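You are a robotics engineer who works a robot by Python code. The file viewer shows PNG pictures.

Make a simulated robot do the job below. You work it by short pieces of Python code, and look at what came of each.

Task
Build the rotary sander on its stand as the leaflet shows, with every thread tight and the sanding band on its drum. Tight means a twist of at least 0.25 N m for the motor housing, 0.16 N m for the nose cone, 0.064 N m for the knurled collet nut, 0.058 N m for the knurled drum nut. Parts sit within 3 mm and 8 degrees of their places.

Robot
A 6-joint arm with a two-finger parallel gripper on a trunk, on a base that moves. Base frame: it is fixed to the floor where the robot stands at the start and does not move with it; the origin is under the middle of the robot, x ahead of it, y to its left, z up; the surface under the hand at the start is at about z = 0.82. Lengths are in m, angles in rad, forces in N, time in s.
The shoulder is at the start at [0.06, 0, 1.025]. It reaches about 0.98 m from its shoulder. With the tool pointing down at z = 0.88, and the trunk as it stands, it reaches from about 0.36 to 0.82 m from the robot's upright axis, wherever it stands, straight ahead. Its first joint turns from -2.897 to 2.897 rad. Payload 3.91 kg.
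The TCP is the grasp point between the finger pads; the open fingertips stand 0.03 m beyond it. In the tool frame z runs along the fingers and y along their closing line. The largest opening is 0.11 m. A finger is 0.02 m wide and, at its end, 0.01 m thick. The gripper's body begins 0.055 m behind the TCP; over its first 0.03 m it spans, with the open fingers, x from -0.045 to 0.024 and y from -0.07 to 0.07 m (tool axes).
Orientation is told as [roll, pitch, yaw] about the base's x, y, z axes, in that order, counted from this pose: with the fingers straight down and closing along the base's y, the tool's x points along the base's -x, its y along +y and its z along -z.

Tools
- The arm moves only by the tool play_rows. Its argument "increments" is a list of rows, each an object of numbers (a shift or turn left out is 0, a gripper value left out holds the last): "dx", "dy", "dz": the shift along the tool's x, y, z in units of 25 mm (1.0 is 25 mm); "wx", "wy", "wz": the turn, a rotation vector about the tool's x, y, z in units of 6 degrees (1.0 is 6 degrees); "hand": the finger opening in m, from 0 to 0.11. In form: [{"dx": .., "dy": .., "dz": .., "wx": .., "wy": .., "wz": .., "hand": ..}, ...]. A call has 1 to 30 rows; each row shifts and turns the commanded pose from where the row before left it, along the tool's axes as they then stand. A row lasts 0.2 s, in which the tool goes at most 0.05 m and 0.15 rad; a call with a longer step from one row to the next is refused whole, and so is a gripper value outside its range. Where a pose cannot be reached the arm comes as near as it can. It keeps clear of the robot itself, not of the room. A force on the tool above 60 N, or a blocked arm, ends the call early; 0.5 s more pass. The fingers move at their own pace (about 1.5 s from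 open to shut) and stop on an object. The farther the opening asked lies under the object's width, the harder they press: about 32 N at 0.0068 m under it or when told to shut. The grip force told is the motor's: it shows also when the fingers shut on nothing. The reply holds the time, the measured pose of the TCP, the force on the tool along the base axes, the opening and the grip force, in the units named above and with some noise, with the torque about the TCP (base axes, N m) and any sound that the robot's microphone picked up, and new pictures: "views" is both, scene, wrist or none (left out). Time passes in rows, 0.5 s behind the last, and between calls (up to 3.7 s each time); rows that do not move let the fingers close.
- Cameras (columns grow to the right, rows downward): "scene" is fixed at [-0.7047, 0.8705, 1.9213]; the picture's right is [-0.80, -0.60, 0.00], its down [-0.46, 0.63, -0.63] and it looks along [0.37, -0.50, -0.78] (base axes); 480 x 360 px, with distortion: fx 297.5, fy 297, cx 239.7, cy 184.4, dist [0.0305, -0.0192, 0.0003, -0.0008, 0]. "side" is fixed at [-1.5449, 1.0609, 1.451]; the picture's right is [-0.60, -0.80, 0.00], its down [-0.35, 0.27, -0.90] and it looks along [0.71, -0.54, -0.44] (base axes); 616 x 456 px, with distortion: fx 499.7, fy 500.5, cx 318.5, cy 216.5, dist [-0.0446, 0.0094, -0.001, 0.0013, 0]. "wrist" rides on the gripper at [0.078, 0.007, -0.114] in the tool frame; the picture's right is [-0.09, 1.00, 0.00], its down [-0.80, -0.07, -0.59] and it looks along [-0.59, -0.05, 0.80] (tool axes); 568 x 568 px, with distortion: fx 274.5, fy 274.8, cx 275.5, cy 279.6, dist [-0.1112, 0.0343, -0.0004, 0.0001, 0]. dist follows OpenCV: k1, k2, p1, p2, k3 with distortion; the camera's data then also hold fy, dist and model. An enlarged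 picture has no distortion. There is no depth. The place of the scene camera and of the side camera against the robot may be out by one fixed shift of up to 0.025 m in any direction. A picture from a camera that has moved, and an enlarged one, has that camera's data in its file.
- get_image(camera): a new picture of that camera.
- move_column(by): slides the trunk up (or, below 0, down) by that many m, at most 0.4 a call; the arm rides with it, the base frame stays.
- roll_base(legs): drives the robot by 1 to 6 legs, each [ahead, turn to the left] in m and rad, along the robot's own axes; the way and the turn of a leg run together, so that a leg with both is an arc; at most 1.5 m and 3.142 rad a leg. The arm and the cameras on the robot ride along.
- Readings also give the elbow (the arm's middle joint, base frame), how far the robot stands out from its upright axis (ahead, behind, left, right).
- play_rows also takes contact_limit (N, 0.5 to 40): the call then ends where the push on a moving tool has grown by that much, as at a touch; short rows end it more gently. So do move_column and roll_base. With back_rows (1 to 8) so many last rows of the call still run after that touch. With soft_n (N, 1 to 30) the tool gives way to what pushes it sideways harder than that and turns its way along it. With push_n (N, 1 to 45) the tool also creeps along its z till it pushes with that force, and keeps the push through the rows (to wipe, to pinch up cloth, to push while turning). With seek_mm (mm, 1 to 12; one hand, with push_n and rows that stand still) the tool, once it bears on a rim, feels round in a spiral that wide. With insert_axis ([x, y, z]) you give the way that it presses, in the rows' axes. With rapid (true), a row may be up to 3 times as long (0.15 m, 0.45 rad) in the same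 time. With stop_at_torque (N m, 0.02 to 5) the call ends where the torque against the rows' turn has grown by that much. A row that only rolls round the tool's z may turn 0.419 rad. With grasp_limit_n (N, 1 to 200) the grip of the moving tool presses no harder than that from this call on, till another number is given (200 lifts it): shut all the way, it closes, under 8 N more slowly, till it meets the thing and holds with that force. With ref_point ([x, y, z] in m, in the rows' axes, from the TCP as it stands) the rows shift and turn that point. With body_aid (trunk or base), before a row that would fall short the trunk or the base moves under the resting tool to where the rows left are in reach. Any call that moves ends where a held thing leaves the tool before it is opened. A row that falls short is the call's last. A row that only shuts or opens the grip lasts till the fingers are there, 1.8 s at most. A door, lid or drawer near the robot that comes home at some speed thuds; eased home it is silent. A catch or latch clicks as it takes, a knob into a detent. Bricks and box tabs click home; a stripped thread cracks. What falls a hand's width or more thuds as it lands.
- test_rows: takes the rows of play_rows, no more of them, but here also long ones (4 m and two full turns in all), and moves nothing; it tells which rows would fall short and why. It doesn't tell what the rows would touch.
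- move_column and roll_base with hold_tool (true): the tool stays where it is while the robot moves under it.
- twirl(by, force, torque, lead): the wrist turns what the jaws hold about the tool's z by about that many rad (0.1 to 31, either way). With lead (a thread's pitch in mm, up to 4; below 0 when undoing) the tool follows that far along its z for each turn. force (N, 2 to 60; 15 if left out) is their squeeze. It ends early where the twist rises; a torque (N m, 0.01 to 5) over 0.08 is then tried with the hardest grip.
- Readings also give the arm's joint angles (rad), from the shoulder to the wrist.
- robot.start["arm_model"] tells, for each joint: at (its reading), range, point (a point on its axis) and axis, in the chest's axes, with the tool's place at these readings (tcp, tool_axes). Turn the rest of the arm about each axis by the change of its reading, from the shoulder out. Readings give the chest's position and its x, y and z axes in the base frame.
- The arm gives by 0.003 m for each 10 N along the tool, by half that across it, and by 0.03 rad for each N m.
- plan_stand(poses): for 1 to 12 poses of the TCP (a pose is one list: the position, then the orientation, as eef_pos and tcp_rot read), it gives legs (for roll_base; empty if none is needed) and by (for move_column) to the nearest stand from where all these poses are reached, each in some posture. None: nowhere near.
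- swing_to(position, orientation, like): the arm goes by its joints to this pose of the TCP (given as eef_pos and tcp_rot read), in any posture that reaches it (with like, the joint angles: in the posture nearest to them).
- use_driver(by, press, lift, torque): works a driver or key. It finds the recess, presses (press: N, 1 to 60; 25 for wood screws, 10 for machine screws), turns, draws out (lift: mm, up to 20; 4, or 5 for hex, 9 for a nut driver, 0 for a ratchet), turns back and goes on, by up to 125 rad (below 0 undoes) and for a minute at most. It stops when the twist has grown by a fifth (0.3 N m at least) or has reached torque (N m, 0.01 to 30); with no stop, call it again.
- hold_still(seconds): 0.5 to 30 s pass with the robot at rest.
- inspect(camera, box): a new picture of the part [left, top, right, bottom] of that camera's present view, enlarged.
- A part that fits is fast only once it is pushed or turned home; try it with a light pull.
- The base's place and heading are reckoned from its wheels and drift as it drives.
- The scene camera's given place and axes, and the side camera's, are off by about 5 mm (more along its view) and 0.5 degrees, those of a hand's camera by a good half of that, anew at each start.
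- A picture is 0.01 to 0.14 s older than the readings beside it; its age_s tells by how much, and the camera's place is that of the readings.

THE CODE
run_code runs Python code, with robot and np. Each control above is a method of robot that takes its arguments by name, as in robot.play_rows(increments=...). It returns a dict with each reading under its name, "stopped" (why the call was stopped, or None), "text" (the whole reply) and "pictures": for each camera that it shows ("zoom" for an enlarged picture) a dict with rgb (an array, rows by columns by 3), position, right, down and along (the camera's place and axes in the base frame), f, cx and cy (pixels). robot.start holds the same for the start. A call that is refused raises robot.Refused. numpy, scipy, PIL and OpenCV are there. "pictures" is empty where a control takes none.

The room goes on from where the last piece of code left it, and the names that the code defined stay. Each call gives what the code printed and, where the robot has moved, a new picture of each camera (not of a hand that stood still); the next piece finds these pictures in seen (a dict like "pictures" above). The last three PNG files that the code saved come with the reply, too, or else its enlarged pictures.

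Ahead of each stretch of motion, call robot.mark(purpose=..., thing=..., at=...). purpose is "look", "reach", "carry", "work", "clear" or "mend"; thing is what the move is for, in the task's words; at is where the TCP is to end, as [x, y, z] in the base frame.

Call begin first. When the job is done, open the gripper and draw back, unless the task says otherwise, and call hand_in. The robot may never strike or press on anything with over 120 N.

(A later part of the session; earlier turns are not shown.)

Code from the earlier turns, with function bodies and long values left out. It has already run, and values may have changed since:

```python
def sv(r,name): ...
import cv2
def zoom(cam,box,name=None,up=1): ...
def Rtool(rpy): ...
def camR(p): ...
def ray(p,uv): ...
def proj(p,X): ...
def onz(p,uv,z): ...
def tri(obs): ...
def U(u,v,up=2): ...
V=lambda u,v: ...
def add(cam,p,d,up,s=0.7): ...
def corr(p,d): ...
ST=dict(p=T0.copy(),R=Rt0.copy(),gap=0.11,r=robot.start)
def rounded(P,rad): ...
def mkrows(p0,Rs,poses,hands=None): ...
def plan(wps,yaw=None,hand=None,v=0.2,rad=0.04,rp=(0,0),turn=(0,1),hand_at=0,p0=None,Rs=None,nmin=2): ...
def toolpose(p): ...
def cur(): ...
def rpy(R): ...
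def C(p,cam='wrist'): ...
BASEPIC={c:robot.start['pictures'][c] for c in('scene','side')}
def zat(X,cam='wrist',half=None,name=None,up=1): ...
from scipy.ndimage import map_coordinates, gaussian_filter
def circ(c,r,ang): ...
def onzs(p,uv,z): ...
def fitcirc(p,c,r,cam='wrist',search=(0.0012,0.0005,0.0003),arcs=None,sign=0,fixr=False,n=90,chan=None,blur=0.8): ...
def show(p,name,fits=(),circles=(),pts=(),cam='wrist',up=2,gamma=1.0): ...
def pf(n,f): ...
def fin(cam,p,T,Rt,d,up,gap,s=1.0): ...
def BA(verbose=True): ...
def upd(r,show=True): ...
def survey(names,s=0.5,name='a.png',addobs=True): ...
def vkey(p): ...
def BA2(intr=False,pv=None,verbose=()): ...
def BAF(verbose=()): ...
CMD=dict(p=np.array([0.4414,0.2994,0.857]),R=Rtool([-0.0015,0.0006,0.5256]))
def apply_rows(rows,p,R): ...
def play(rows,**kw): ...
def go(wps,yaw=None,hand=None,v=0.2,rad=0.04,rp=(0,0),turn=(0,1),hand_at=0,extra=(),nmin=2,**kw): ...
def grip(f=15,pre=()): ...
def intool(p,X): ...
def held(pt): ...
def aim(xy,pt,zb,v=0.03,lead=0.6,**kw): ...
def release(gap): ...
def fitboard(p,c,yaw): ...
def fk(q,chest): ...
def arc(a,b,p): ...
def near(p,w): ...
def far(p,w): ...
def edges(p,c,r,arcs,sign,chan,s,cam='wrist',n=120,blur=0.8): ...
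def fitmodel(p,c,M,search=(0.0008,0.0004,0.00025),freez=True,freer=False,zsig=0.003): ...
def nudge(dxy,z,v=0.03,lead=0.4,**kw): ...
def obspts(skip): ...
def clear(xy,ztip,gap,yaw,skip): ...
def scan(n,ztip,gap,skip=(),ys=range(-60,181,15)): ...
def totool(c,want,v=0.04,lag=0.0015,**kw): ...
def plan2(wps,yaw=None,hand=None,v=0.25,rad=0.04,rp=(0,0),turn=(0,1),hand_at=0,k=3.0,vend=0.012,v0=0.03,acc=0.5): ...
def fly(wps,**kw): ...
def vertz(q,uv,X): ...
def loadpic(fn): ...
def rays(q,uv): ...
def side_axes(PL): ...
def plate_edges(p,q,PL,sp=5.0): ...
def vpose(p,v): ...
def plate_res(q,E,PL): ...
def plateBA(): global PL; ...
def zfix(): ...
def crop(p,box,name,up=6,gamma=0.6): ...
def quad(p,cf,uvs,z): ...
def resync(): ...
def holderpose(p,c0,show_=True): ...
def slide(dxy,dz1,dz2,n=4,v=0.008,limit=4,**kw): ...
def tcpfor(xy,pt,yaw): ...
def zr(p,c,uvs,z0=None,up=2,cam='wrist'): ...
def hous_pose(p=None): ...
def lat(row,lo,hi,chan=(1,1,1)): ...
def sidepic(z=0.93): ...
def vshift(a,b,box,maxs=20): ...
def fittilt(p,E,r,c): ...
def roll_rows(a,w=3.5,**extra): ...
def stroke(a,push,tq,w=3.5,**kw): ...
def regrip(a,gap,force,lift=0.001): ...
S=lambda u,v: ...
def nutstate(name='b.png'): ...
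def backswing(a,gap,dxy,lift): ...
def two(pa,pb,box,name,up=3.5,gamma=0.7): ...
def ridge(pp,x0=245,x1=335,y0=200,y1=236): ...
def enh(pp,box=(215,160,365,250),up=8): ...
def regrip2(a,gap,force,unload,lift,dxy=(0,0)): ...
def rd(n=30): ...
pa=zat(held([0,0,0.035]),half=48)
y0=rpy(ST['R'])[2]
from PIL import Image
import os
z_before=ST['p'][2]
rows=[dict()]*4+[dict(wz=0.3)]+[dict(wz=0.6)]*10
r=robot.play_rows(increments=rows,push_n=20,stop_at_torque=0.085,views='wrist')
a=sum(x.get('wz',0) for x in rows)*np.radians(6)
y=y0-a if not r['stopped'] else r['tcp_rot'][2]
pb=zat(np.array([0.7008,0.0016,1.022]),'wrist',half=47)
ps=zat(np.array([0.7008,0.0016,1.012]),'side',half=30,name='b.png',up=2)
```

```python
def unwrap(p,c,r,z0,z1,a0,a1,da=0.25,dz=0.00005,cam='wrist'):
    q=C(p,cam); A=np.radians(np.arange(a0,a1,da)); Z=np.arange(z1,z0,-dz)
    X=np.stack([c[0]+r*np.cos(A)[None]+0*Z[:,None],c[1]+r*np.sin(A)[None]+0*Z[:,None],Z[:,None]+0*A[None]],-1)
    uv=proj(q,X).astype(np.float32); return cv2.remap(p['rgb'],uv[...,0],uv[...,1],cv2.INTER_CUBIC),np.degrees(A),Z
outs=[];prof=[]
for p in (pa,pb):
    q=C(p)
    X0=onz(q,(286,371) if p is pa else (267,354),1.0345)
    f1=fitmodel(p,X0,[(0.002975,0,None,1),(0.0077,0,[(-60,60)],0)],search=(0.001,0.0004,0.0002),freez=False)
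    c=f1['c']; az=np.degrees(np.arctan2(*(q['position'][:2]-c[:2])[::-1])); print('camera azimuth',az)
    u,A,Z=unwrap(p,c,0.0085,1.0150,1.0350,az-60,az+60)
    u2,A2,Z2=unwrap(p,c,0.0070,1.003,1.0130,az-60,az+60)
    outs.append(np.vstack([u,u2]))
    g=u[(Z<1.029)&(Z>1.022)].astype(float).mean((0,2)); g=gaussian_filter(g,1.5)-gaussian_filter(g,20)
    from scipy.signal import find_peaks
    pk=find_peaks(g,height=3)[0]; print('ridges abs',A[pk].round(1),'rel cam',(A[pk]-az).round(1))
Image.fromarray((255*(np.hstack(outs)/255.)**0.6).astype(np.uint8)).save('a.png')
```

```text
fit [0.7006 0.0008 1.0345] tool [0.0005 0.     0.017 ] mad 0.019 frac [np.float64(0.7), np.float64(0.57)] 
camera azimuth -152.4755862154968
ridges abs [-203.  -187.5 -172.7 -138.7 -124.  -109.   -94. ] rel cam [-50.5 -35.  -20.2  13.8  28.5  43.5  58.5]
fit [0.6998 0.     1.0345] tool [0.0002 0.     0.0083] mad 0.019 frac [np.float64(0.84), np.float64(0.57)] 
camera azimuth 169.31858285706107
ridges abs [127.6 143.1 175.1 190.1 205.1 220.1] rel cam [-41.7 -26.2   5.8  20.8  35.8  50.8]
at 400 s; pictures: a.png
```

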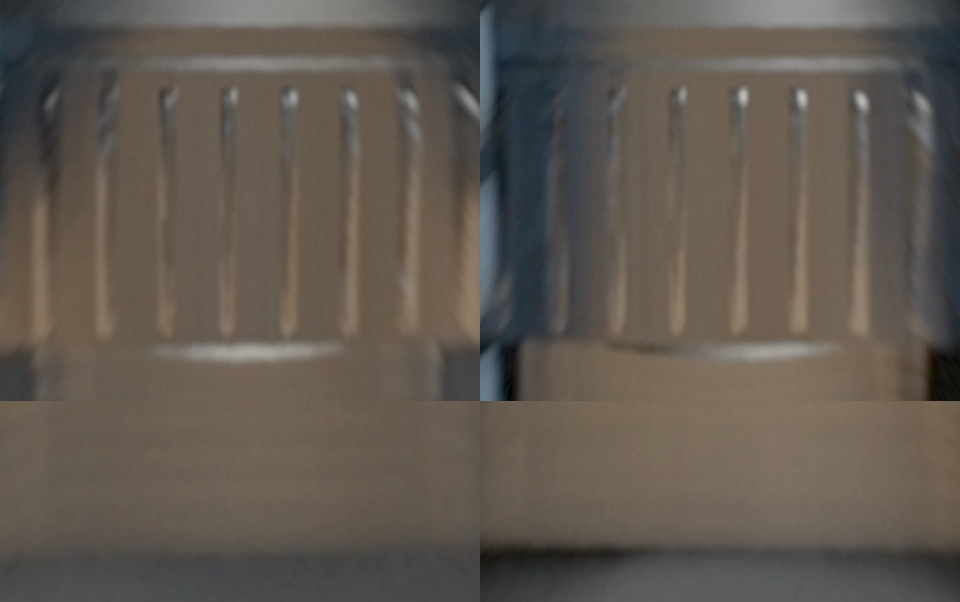

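```python
import json,glob
fs=sorted(glob.glob('pics/*_zoom.json'))[-40:]
for f in fs:
    j=json.load(open(f))
    print(f,{k:(np.round(v,3) if not isinstance(v,str) and v is not None else v) for k,v in j.items() if k in('position','f','fx','cx','cy','time','camera')})
print(j.keys())
```

```text
pics/527_zoom.json {'position': array([0.25, 0.54, 0.98]), 'f': np.float64(1605.4), 'cx': np.float64(298.8), 'cy': np.float64(447.4)}
pics/528_zoom.json {'position': array([-1.545,  1.061,  1.451]), 'f': np.float64(2893.4), 'cx': np.float64(1339.7), 'cy': np.float64(635.9)}
pics/532_zoom.json {'position': array([0.631, 0.036, 1.193]), 'f': np.float64(1599.4), 'cx': np.float64(304.6), 'cy': np.float64(535.8)}
pics/533_zoom.json {'position': array([-1.545,  1.061,  1.451]), 'f': np.float64(2898.7), 'cx': np.float64(931.4), 'cy': np.float64(1108.3)}
pics/537_zoom.json {'position': array([0.631, 0.038, 1.181]), 'f': np.float64(1599.4), 'cx': np.float64(322.6), 'cy': np.float64(523.9)}
pics/538_zoom.json {'position': array([-1.545,  1.061,  1.451]), 'f': np.float64(2898.7), 'cx': np.float64(931.4), 'cy': np.float64(1108.3)}
pics/542_zoom.json {'position': array([0.63 , 0.038, 1.172]), 'f': np.float64(1603.9), 'cx': np.float64(316.6), 'cy': np.float64(477.0)}
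pics/543_zoom.json {'position': array([-1.545,  1.061,  1.451]), 'f': np.float64(2898.7), 'cx': np.float64(931.4), 'cy': np.float64(1108.3)}
pics/547_zoom.json {'position': array([0.629, 0.038, 1.172]), 'f': np.float64(1603.9), 'cx': np.float64(310.7), 'cy': np.float64(471.2)}
pics/550_zoom.json {'position': array([0.375, 0.2  , 1.003]), 'f': np.float64(1596.4), 'cx': np.float64(298.7), 'cy': np.float64(571.1)}
pics/552_zoom.json {'position': array([-1.545,  1.061,  1.451]), 'f': np.float64(2915.1), 'cx': np.float64(1057.1), 'cy': np.float64(737.6)}
pics/555_zoom.json {'position': array([0.374, 0.197, 0.978]), 'f': np.float64(1605.4), 'cx': np.float64(298.8), 'cy': np.float64(447.4)}
pics/558_zoom.json {'position': array([0.374, 0.197, 0.978]), 'f': np.float64(1605.4), 'cx': np.float64(298.8), 'cy': np.float64(447.4)}
pics/562_zoom.json {'position': array([ 0.773, -0.033,  1.189]), 'f': np.float64(1600.9), 'cx': np.float64(280.9), 'cy': np.float64(512.2)}
pics/563_zoom.json {'position': array([-1.545,  1.061,  1.451]), 'f': np.float64(2898.7), 'cx': np.float64(931.4), 'cy': np.float64(1108.3)}
pics/567_zoom.json {'position': array([ 0.772, -0.033,  1.172]), 'f': np.float64(1602.4), 'cx': np.float64(298.7), 'cy': np.float64(494.7)}
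pics/568_zoom.json {'position': array([-1.545,  1.061,  1.451]), 'f': np.float64(2898.7), 'cx': np.float64(931.4), 'cy': np.float64(1108.3)}
pics/572_zoom.json {'position': array([0.776, 0.027, 1.17 ]), 'f': np.float64(1602.4), 'cx': np.float64(298.7), 'cy': np.float64(494.7)}
pics/573_zoom.json {'position': array([-1.545,  1.061,  1.451]), 'f': np.float64(2898.7), 'cx': np.float64(931.4), 'cy': np.float64(1108.3)}
pics/577_zoom.json {'position': array([ 0.772, -0.032,  1.17 ]), 'f': np.float64(1602.4), 'cx': np.float64(298.7), 'cy': np.float64(494.7)}
pics/580_zoom.json {'position': array([0.768, 0.042, 1.168]), 'f': np.float64(1602.4), 'cx': np.float64(298.7), 'cy': np.float64(494.7)}
pics/581_zoom.json {'position': array([-1.545,  1.061,  1.451]), 'f': np.float64(2898.7), 'cx': np.float64(931.4), 'cy': np.float64(1108.3)}
pics/585_zoom.json {'position': array([0.622, 0.003, 1.167]), 'f': np.float64(1602.4), 'cx': np.float64(298.7), 'cy': np.float64(494.7)}
pics/589_zoom.json {'position': array([ 0.628, -0.028,  1.166]), 'f': np.float64(1602.4), 'cx': np.float64(298.7), 'cy': np.float64(494.7)}
pics/590_zoom.json {'position': array([-1.545,  1.061,  1.451]), 'f': np.float64(2898.7), 'cx': np.float64(931.4), 'cy': np.float64(1108.3)}
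pics/594_zoom.json {'position': array([ 0.628, -0.027,  1.167]), 'f': np.float64(1602.4), 'cx': np.float64(298.7), 'cy': np.float64(494.7)}
pics/597_zoom.json {'position': array([0.623, 0.001, 1.168]), 'f': np.float64(1602.4), 'cx': np.float64(298.7), 'cy': np.float64(494.7)}
pics/599_zoom.json {'position': array([-1.545,  1.061,  1.451]), 'f': np.float64(2898.7), 'cx': np.float64(931.4), 'cy': np.float64(1108.3)}
pics/602_zoom.json {'position': array([0.622, 0.002, 1.167]), 'f': np.float64(1602.4), 'cx': np.float64(298.7), 'cy': np.float64(494.7)}
pics/603_zoom.json {'position': array([-1.545,  1.061,  1.451]), 'f': np.float64(2898.7), 'cx': np.float64(931.4), 'cy': np.float64(1108.3)}
pics/607_zoom.json {'position': array([0.773, 0.035, 1.164]), 'f': np.float64(1602.4), 'cx': np.float64(298.7), 'cy': np.float64(494.7)}
pics/611_zoom.json {'position': array([ 0.77 , -0.035,  1.164]), 'f': np.float64(1602.4), 'cx': np.float64(298.7), 'cy': np.float64(494.7)}
pics/614_zoom.json {'position': array([0.773, 0.032, 1.163]), 'f': np.float64(1602.4), 'cx': np.float64(298.7), 'cy': np.float64(494.7)}
pics/615_zoom.json {'position': array([-1.545,  1.061,  1.451]), 'f': np.float64(2898.7), 'cx': np.float64(931.4), 'cy': np.float64(1108.3)}
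pics/620_zoom.json {'position': array([ 0.632, -0.036,  1.166]), 'f': np.float64(1602.4), 'cx': np.float64(298.7), 'cy': np.float64(494.7)}
pics/625_zoom.json {'position': array([-1.545,  1.061,  1.451]), 'f': np.float64(4898.8), 'cx': np.float64(2631.5), 'cy': np.float64(1606.1)}
pics/626_zoom.json {'position': array([-1.545,  1.061,  1.451]), 'f': np.float64(4276.4), 'cx': np.float64(1852.5), 'cy': np.float64(1422.3)}
pics/627_zoom.json {'position': array([-1.545,  1.061,  1.451]), 'f': np.float64(2994.8), 'cx': np.float64(1480.4), 'cy': np.float64(795.5)}
pics/631_zoom.json {'position': array([0.622, 0.013, 1.156]), 'f': np.float64(1640.7), 'cx': np.float64(280.9), 'cy': np.float64(426.9)}
pics/632_zoom.json {'position': array([-1.545,  1.061,  1.451]), 'f': np.float64(4974.0), 'cx': np.float64(1366.0), 'cy': np.float64(1697.2)}
dict_keys(['position', 'right', 'down', 'along', 'f', 'cx', 'cy', 'age_s'])
at 400 s; pictures: none, as the robot has not moved
```

```python
qs=sidepic(0.96) if False else None
j=json.load(open('pics/615_zoom.json'))
# find the same box as the earlier side zooms
pn=sidepic(1.02); print(pn['f'],pn['cx'],pn['cy'])
for z in (1.0,1.01,1.015,1.025,1.03):
    b=BASEPIC['side']; u,v=proj(C(b,'side'),np.array([0.7012,0.0016,z])); print(z,u,v)
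def ld(n):
    j=json.load(open(f'pics/{n}_zoom.json')); j={k:(np.array(v) if isinstance(v,list) else v) for k,v in j.items()}; j['rgb']=np.array(Image.open(f'pics/{n}_zoom.png').convert('RGB')); return j
def rect(p,z0=0.99,z1=1.045,w=0.02,s=0.0001):
    q=C(p,'side'); ax=np.array([0.7008,0.0016]); d=ax-q['position'][:2]; d/=np.linalg.norm(d); n=np.array([d[1],-d[0]])
    Uu=np.arange(-w,w,s); Z=np.arange(z1,z0,-s)
    X=np.stack([ax[0]+n[0]*Uu[None]+0*Z[:,None],ax[1]+n[1]*Uu[None]+0*Z[:,None],Z[:,None]+0*Uu[None]],-1)
    uv=proj(q,X).astype(np.float32); return cv2.remap(p['rgb'],uv[...,0],uv[...,1],cv2.INTER_CUBIC)
L=[ld(n) for n in (563,581,590,599,603,615)]+[ps]
im_=np.hstack([rect(p,w=0.013) for p in L]); Image.fromarray((255*(im_/255.)**0.6).astype(np.uint8)).save('a.png')
```

```text
2902.0 926.5 1097.8
1.0 212.9024721196771 72.19747700631302
1.01 212.70849430589982 70.05957531782752
1.015 212.61131479079452 68.9878435871488
1.025 212.41657371942637 66.8387998023565
1.03 212.31901183145635 65.76148030382356
at 400 s; pictures: a.png
```

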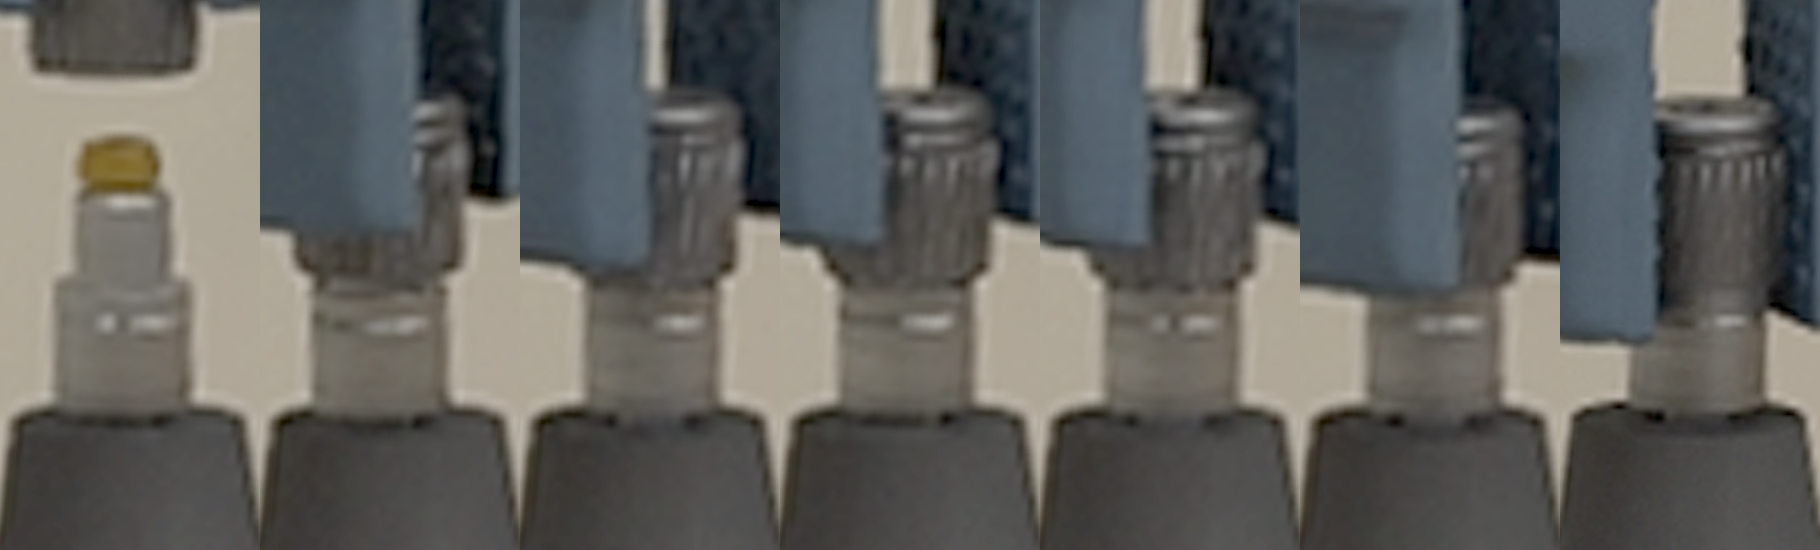

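```python
robot.mark(purpose='work',thing='knurled collet nut',at=[0.7008,0.0016,1.0645])
CMD['p'][2]=ST['p'][2]-0.0004*19
print(CMD['p'])
u=lambda m:m/0.025
rows=[dict(dz=-u(0.004)),dict(dz=-u(0.004)),dict(hand=0.023),dict(dz=-u(0.005)),dict(dz=-u(0.010)),dict(dz=-u(0.008)),dict(dz=-u(0.004)),dict(hand=0.005)]
r=play(rows,views='wrist')
p=zat(np.array([0.7008,0.0016,1.03]),'wrist',half=47,name='a.png',up=2)
pn=sidepic(1.02); Image.fromarray((255*(rect(pn,z1=1.06,w=0.03)/255.)**0.6).astype(np.uint8)).save('b.png')
```

```text
[ 0.7005 -0.0004  1.0352]
t 403.2 TCP [0.701  0.0021 1.0694] rpy [ 0.0003  0.0029 -0.0722] | eef [0.6985, 0.0017, 1.0685] F [-0.6, -0.6, 0.0] T [0.02, -0.04, 0.03] gap 0.0052 grip 0.0 stop None
   err mm [ 0.4723  2.4691 -0.8537] cmd rpy [ 0.      0.     -0.0717]
at 403 s; pictures: scene, wrist, side, a.png, b.png
```

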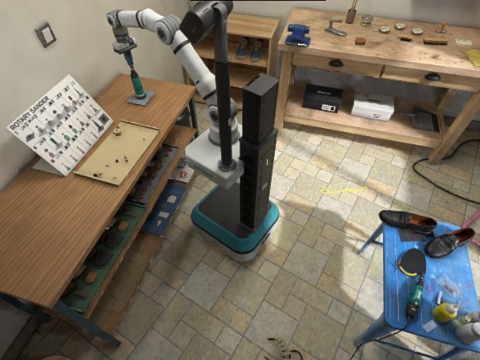

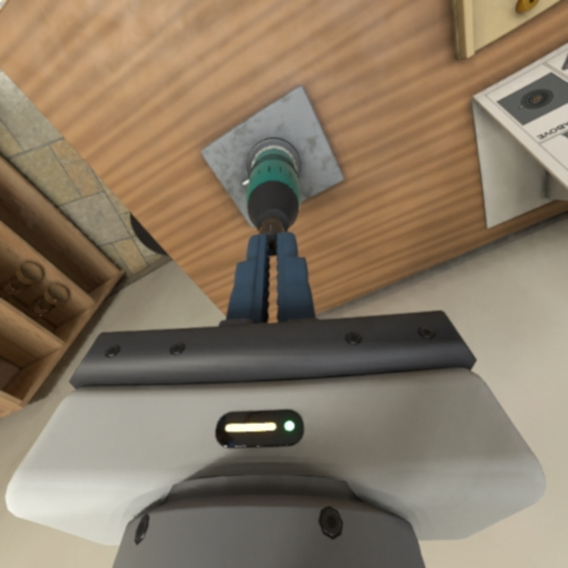

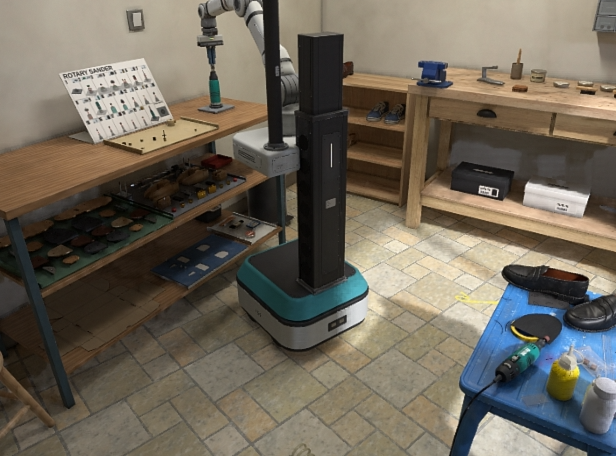

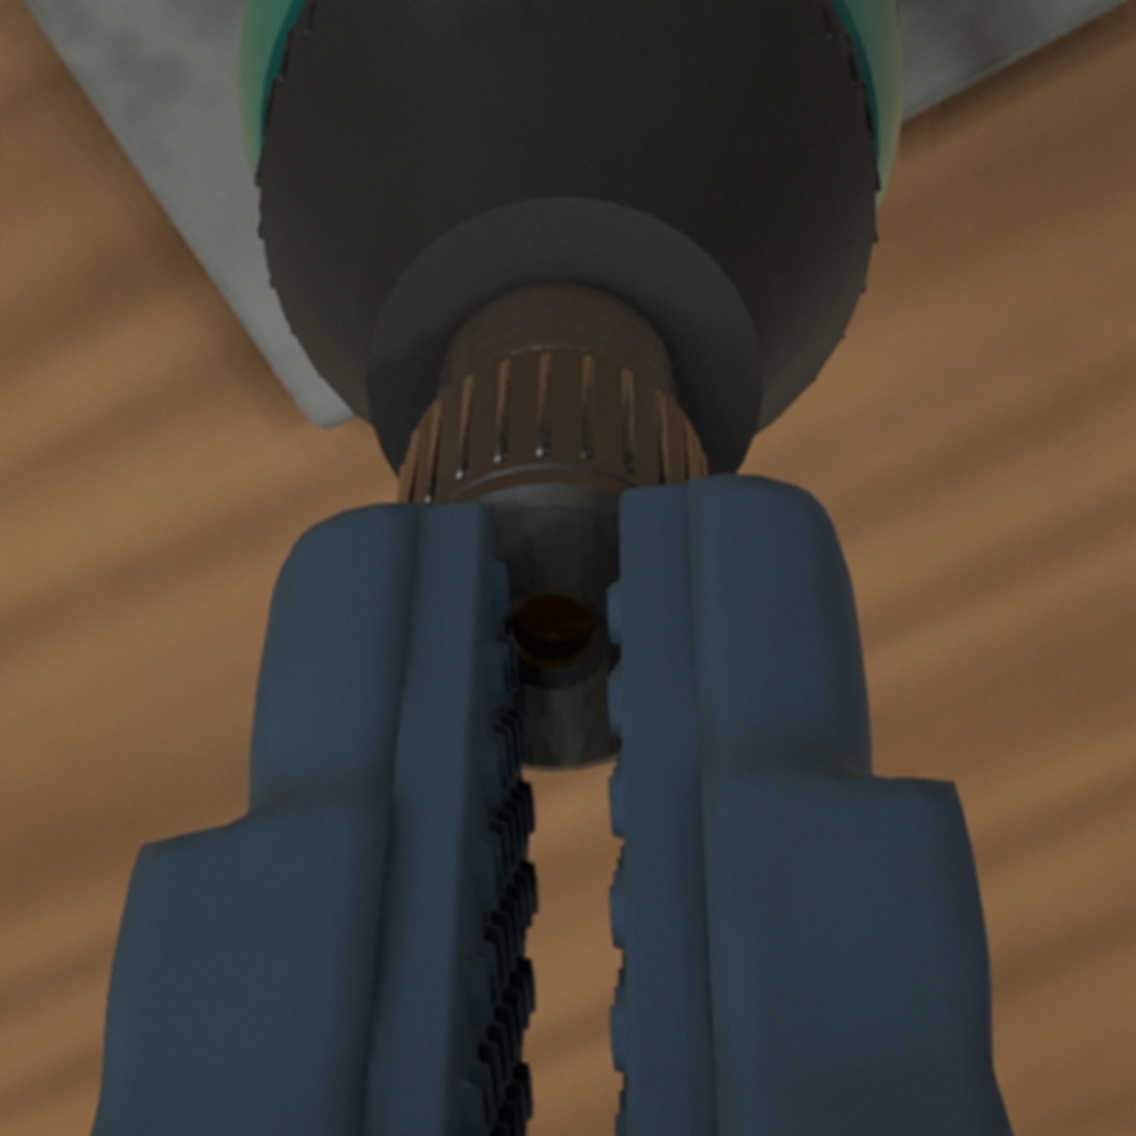

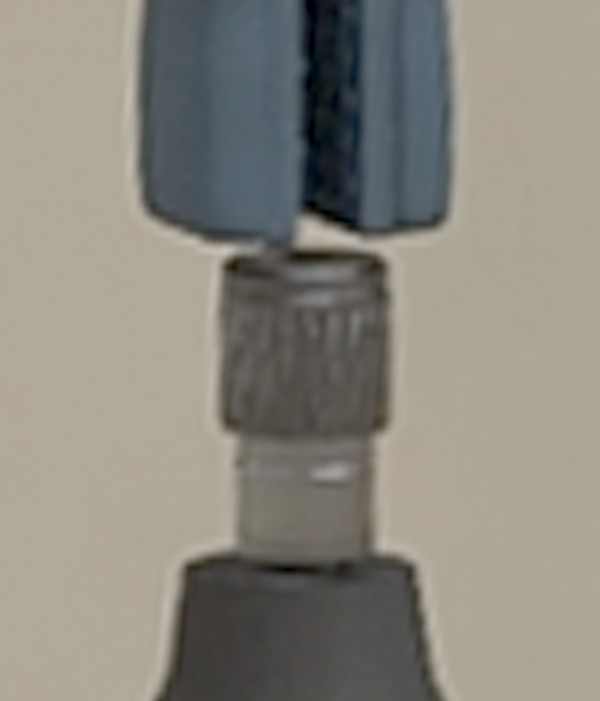

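```python
fn=fitmodel(p,[0.7008,0.0016,1.0032+zfix()],[(0.01178,0,[(105,255)],0)],search=(0.002,0.0006,0.0002),freez=False)
fc=fitmodel(p,[*fn['c'][:2],1.0345+zfix()],[(0.0085,-0.0008,[(-15,15)],0),(0.0085,-0.0165,[(125,235)],0)],search=(0.001,0.0004,0.0002),freez=False)
show(p,'a.png',fits=[fn,fc],gamma=0.6,up=2,circles=[(fc['c'],0.0077)]);
print(ST['p'],zfix())
```

```text
fit [0.7018 0.0012 1.0038] tool [-0.0011 -0.0008  0.0655] mad 0.022 frac [np.float64(1.0)] 
fit [0.7012 0.0007 1.0351] tool [-0.0005 -0.0013  0.0342] mad 0.086 frac [np.float64(0.9), np.float64(0.73)] 
[0.701  0.0021 1.0694] 0.0006359092259072829
at 403 s; pictures: a.png
```

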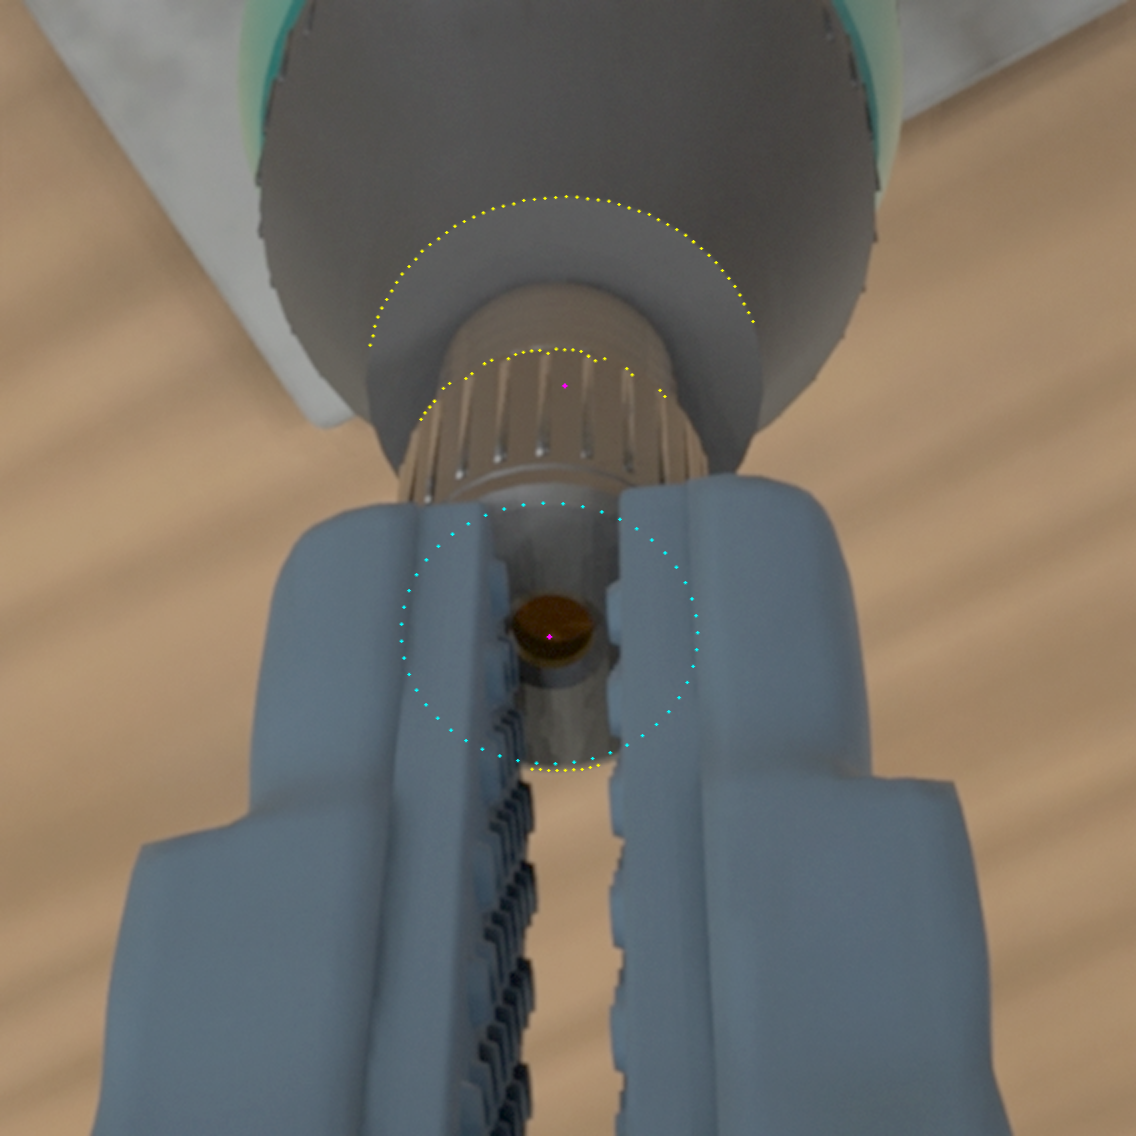

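```python
r=nudge((0.0002,-0.0003),1.050,v=0.02,lead=0.2,contact_limit=22)
p=zat(np.array([0.7008,0.0016,1.03]),'wrist',half=47)
fn=fitmodel(p,[0.7008,0.0016,1.0032+zfix()],[(0.01178,0,[(105,255)],0)],search=(0.002,0.0006,0.0002),freez=False)
fc=fitmodel(p,[*fn['c'][:2],1.0345+zfix()],[(0.0085,-0.0008,[(-15,15)],0),(0.0085,-0.0165,[(125,235)],0)],search=(0.001,0.0004,0.0002),freez=False)
show(p,'a.png',fits=[fn,fc],gamma=0.6,up=2,circles=[(fc['c'],0.0077)]);
pc=p
pn=sidepic(1.02); Image.fromarray((255*(rect(pn,z1=1.06,w=0.03)/255.)**0.6).astype(np.uint8)).save('b.png')
```

```text
t 405.0 TCP [0.7001 0.0005 1.0644] rpy [-0.0019  0.0003 -0.0734] | eef [0.7, -0.0008, 1.0657] F [-0.4, -0.1, 4.1] T [0.0, -0.01, -0.03] gap 0.0052 grip 0.1 stop stopped in row 7: the force on the tool changed by as much as was asked; the commanded pose now lies on the row's line, as far along as the tool got
  >> stopped in row 7: the force on the tool changed by as much as was asked; the commanded pose now lies on the row's line, as far along as the tool got
   err mm [-0.5665  1.2008  0.    ] cmd rpy [ 0.      0.     -0.0717]
fit [0.7006 0.0014 1.0027] tool [-0.0004  0.001   0.0616] mad 0.013 frac [np.float64(1.0)] 
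fit [0.6996 0.0009 1.034 ] tool [0.0005 0.0004 0.0303] mad 0.033 frac [np.float64(0.7), np.float64(0.78)]
at 405 s; pictures: scene, wrist, side, a.png, b.png
```

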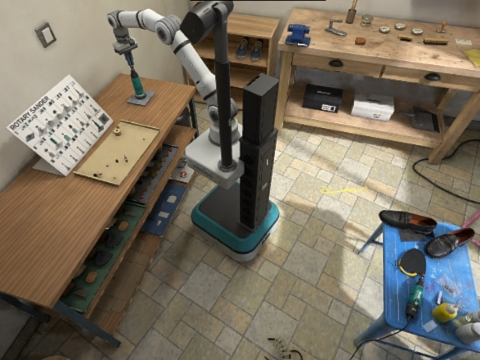

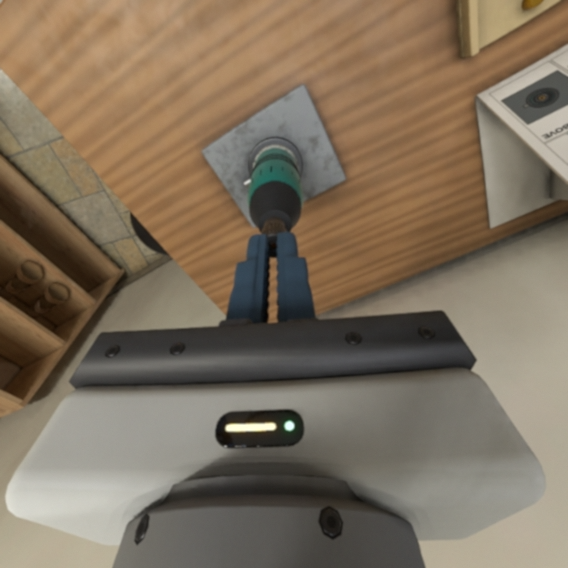

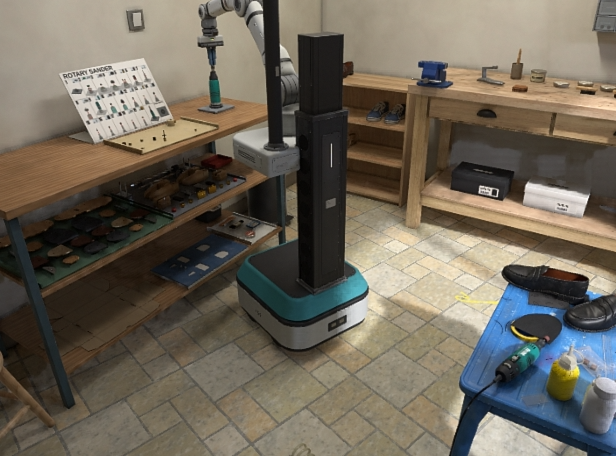

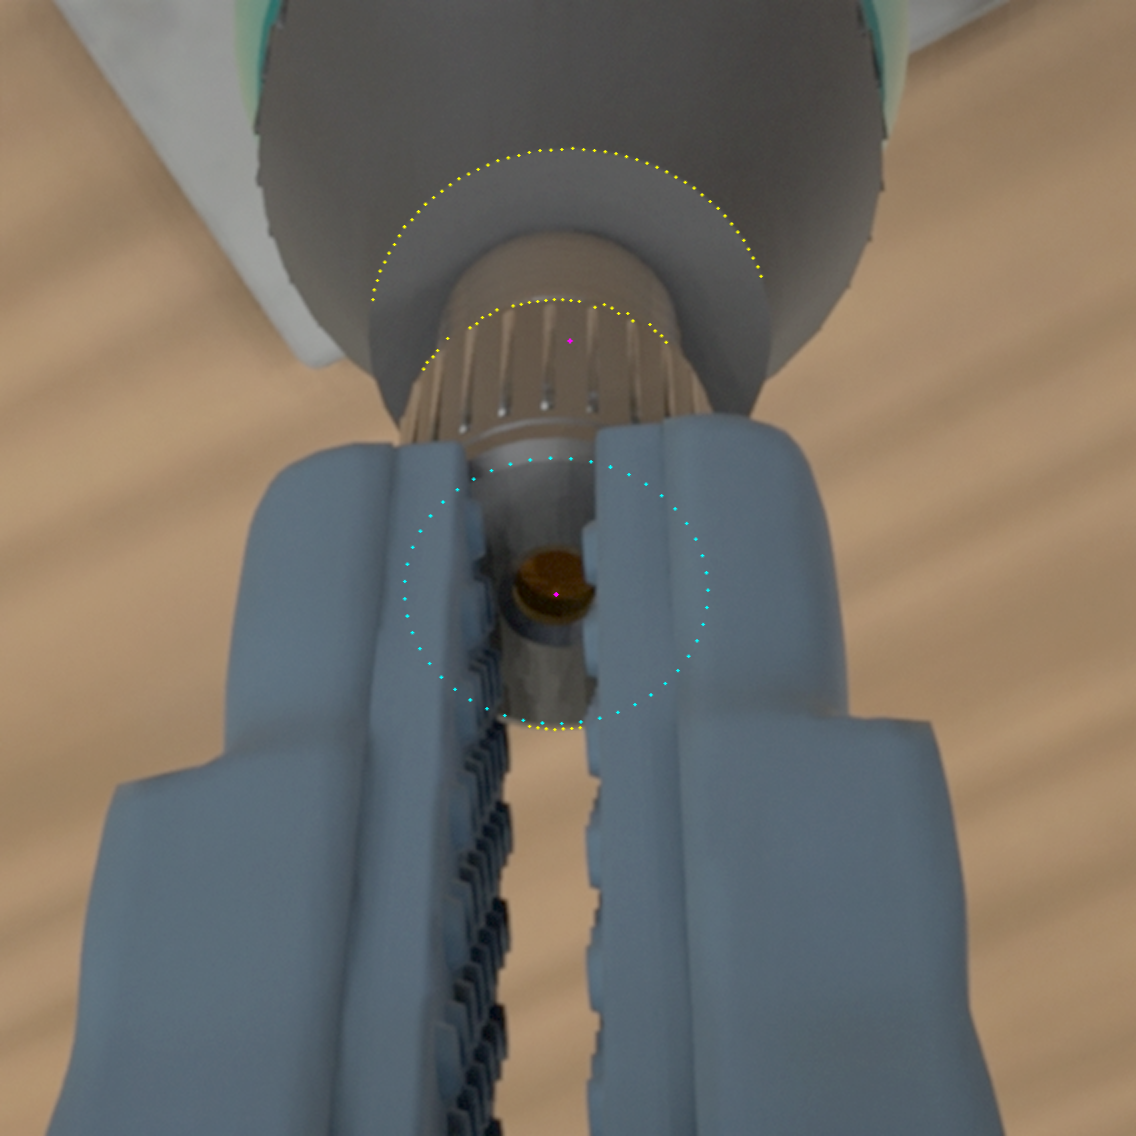

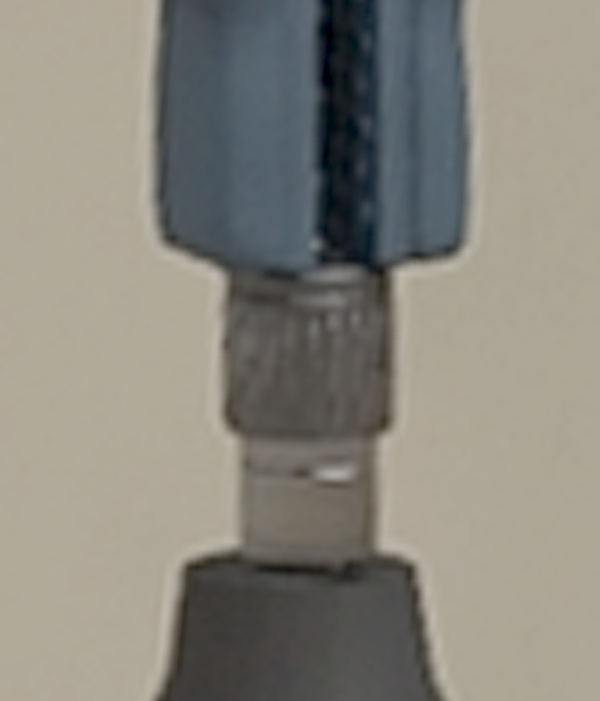

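```python
def knurl(p,ztop=1.0345):
    q=C(p)
    fn=fitmodel(p,[0.7008,0.0016,1.0032+zfix()],[(0.01178,0,[(105,255)],0)],search=(0.002,0.0006,0.0002),freez=False)
    fc=fitmodel(p,[*fn['c'][:2],ztop+zfix()],[(0.0085,-0.0008,[(-15,15)],0),(0.0085,-0.0165,[(125,235)],0)],search=(0.0015,0.0004,0.0002),freez=False)
    c=fc['c']; az=np.degrees(np.arctan2(*(q['position'][:2]-c[:2])[::-1]))
    u,A,Z=unwrap(p,c,0.0085,c[2]-0.02,c[2],az-50,az+50)
    g=u[(Z<c[2]-0.0035)&(Z>c[2]-0.0055)].astype(float).mean((0,2)); g=gaussian_filter(g,1.5)-gaussian_filter(g,20)
    ph=np.degrees(np.angle((g*np.exp(1j*np.radians(A)*24)).sum()))/24
    print('az',az,'knurl phase abs',ph%15,'rel cam',(ph-az)%15); return u,fn,fc
k0=knurl(pc)
y0=rpy(CMD['R'])[2]
rows=[dict()]*5+[dict(wz=0.3)]+[dict(wz=0.5)]*7
r=robot.play_rows(increments=rows,push_n=40,stop_at_torque=0.08,views='wrist'); upd(r)
a=sum(x.get('wz',0) for x in rows)*np.radians(6)
y=y0-a if not r['stopped'] else r['tcp_rot'][2]
CMD['R']=Rtool([0,0,y]); print(y0,y)
pd_=zat(np.array([0.7008,0.0016,1.03]),'wrist',half=47)
k1=knurl(pd_)
show(pd_,'a.png',fits=k1[1:],gamma=0.6,up=2);
pn=sidepic(1.02); Image.fromarray((255*(rect(pn,z1=1.06,w=0.03)/255.)**0.6).astype(np.uint8)).save('b.png')
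```

```text
fit [0.7006 0.0014 1.0027] tool [-0.0004  0.001   0.0616] mad 0.013 frac [np.float64(1.0)] 
fit [0.6996 0.0009 1.034 ] tool [0.0005 0.0004 0.0303] mad 0.034 frac [np.float64(0.7), np.float64(0.81)] 
az 169.8131162478087 knurl phase abs 11.294160319877061 rel cam 6.481044072068357
t 407.0 TCP [0.7016 0.0009 1.0653] rpy [-0.0001 -0.022  -0.093 ] | eef [0.7003, -0.0007, 1.0658] F [0.0, -0.2, 4.6] T [0.02, 0.0, 0.0] gap 0.0052 grip 0.0 stop stopped in row 8: the torque grew by the amount asked; the commanded pose is now the measured one
  >> stopped in row 8: the torque grew by the amount asked; the commanded pose is now the measured one
-0.07166144966705937 -0.091
fit [0.7015 0.0017 1.0032] tool [0.0014 0.001  0.0623] mad 0.014 frac [np.float64(1.0)] 
fit [0.7014 0.0011 1.0345] tool [0.0007 0.0004 0.031 ] mad 0.086 frac [np.float64(0.7), np.float64(0.59)] 
az 169.0770190340383 knurl phase abs 9.288529427347417 rel cam 5.211510393309112
at 407 s; pictures: scene, wrist, side, a.png, b.png
```

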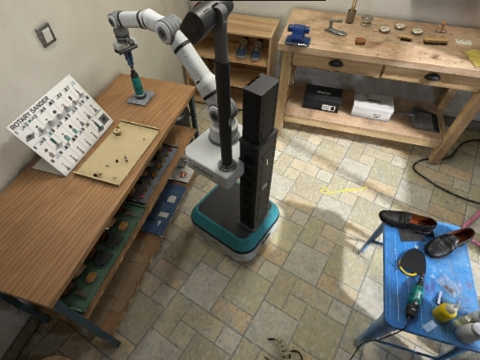

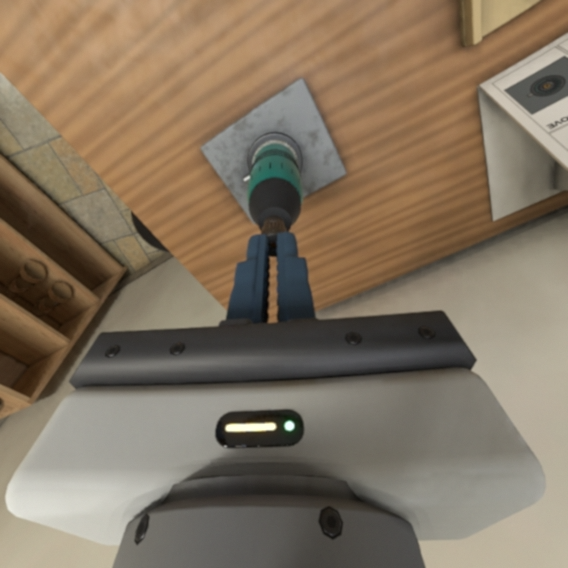

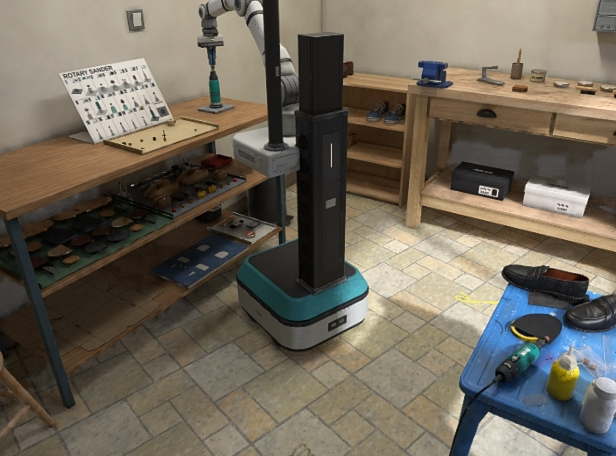

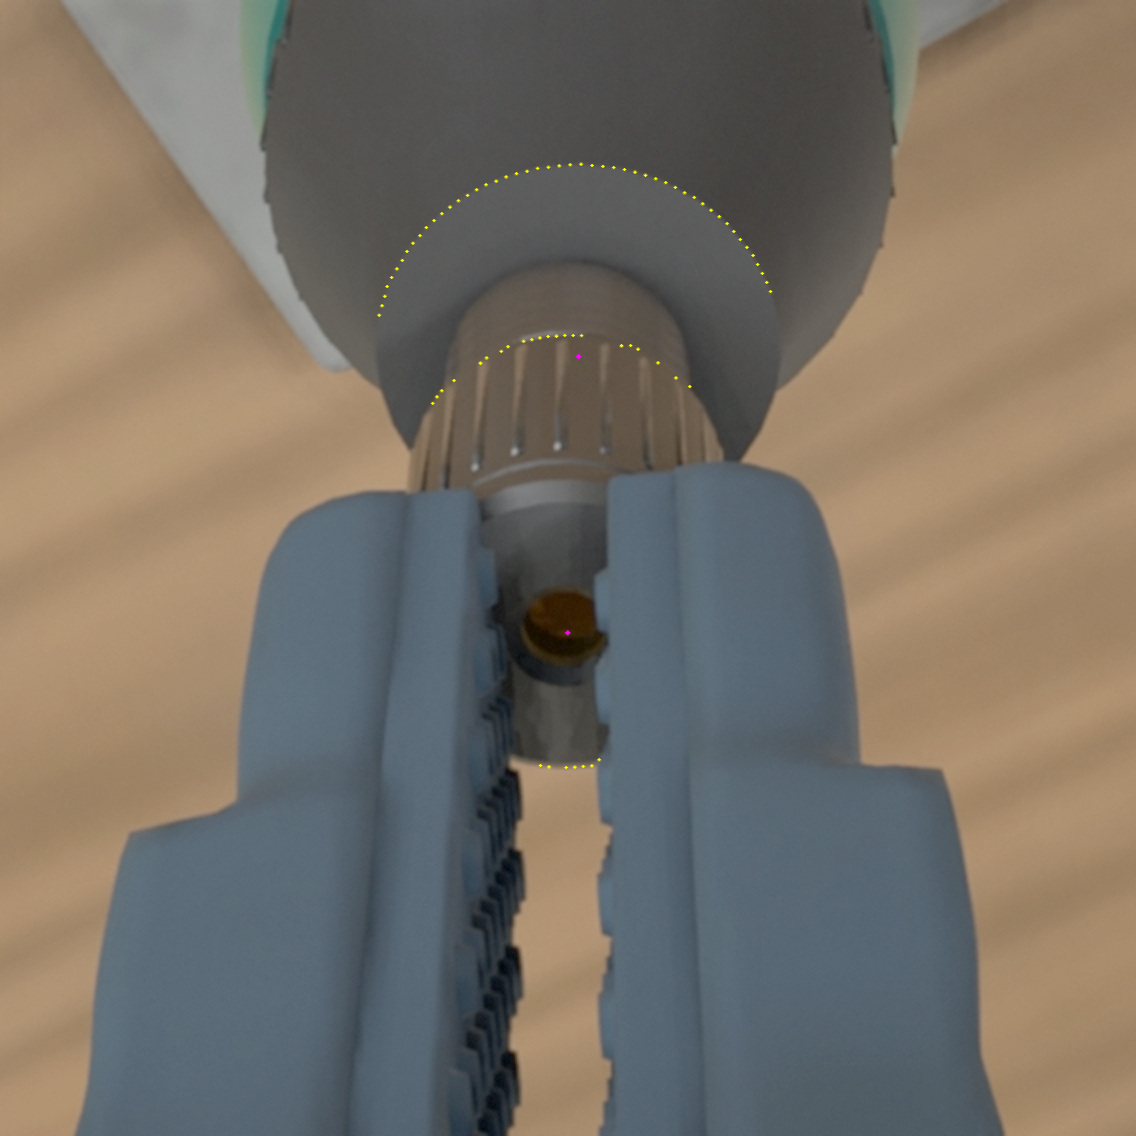

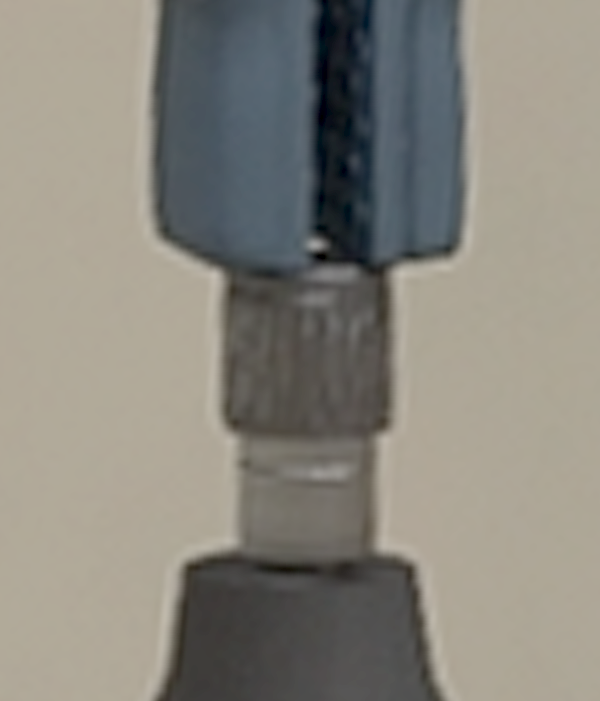

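```python
from scipy.spatial.transform import Rotation as Rot
def levelrow(pitch=0.0,roll=0.0):
    Rc=ST['R']; yw=rpy(Rc)[2]; w=Rot.from_matrix(Rc.T@Rtool([roll,pitch,yw])).as_rotvec()/np.radians(6)
    return dict(wx=float(w[0]),wy=float(w[1]),wz=0.0)
y0=rpy(ST['R'])[2]; lr=levelrow(0.016); print(lr)
rows=[lr]+[dict()]*6+[dict(wz=0.25)]*2+[dict(wz=0.45)]*10
r=robot.play_rows(increments=rows,push_n=40,stop_at_torque=0.11,ref_point=[0,0,0.03],views='wrist'); upd(r)
a=sum(x.get('wz',0) for x in rows)*np.radians(6)
y=y0-a if not r['stopped'] else r['tcp_rot'][2]
print(y0,y)
pe=zat(np.array([0.7008,0.0016,1.03]),'wrist',half=47)
k1=knurl(pe)
show(pe,'a.png',fits=k1[1:],gamma=0.6,up=2);
pn=sidepic(1.02); Image.fromarray((255*(rect(pn,z1=1.06,w=0.03)/255.)**0.6).astype(np.uint8)).save('b.png')
```

```text
{'wx': -0.0009688257257971718, 'wy': 0.3627804601652864, 'wz': 0.0}
t 411.5 TCP [0.7003 0.0005 1.0645] rpy [-0.0004 -0.0002 -0.6163] | eef [0.6998, -0.0005, 1.0654] F [-0.2, 0.5, 39.3] T [0.03, -0.03, 0.03] gap 0.0053 grip 0.4 stop None
-0.09301796880565646 -0.6166167444039554
fit [0.7012 0.001  1.003 ] tool [-0.0004  0.001   0.0616] mad 0.019 frac [np.float64(1.0)] 
fit [0.6997 0.0012 1.0343] tool [0.0009 0.0003 0.0303] mad 0.036 frac [np.float64(0.7), np.float64(0.73)] 
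az 138.79865256740644 knurl phase abs 12.437790407036697 rel cam 8.639137839630251
at 411 s; pictures: scene, wrist, side, a.png, b.png
```

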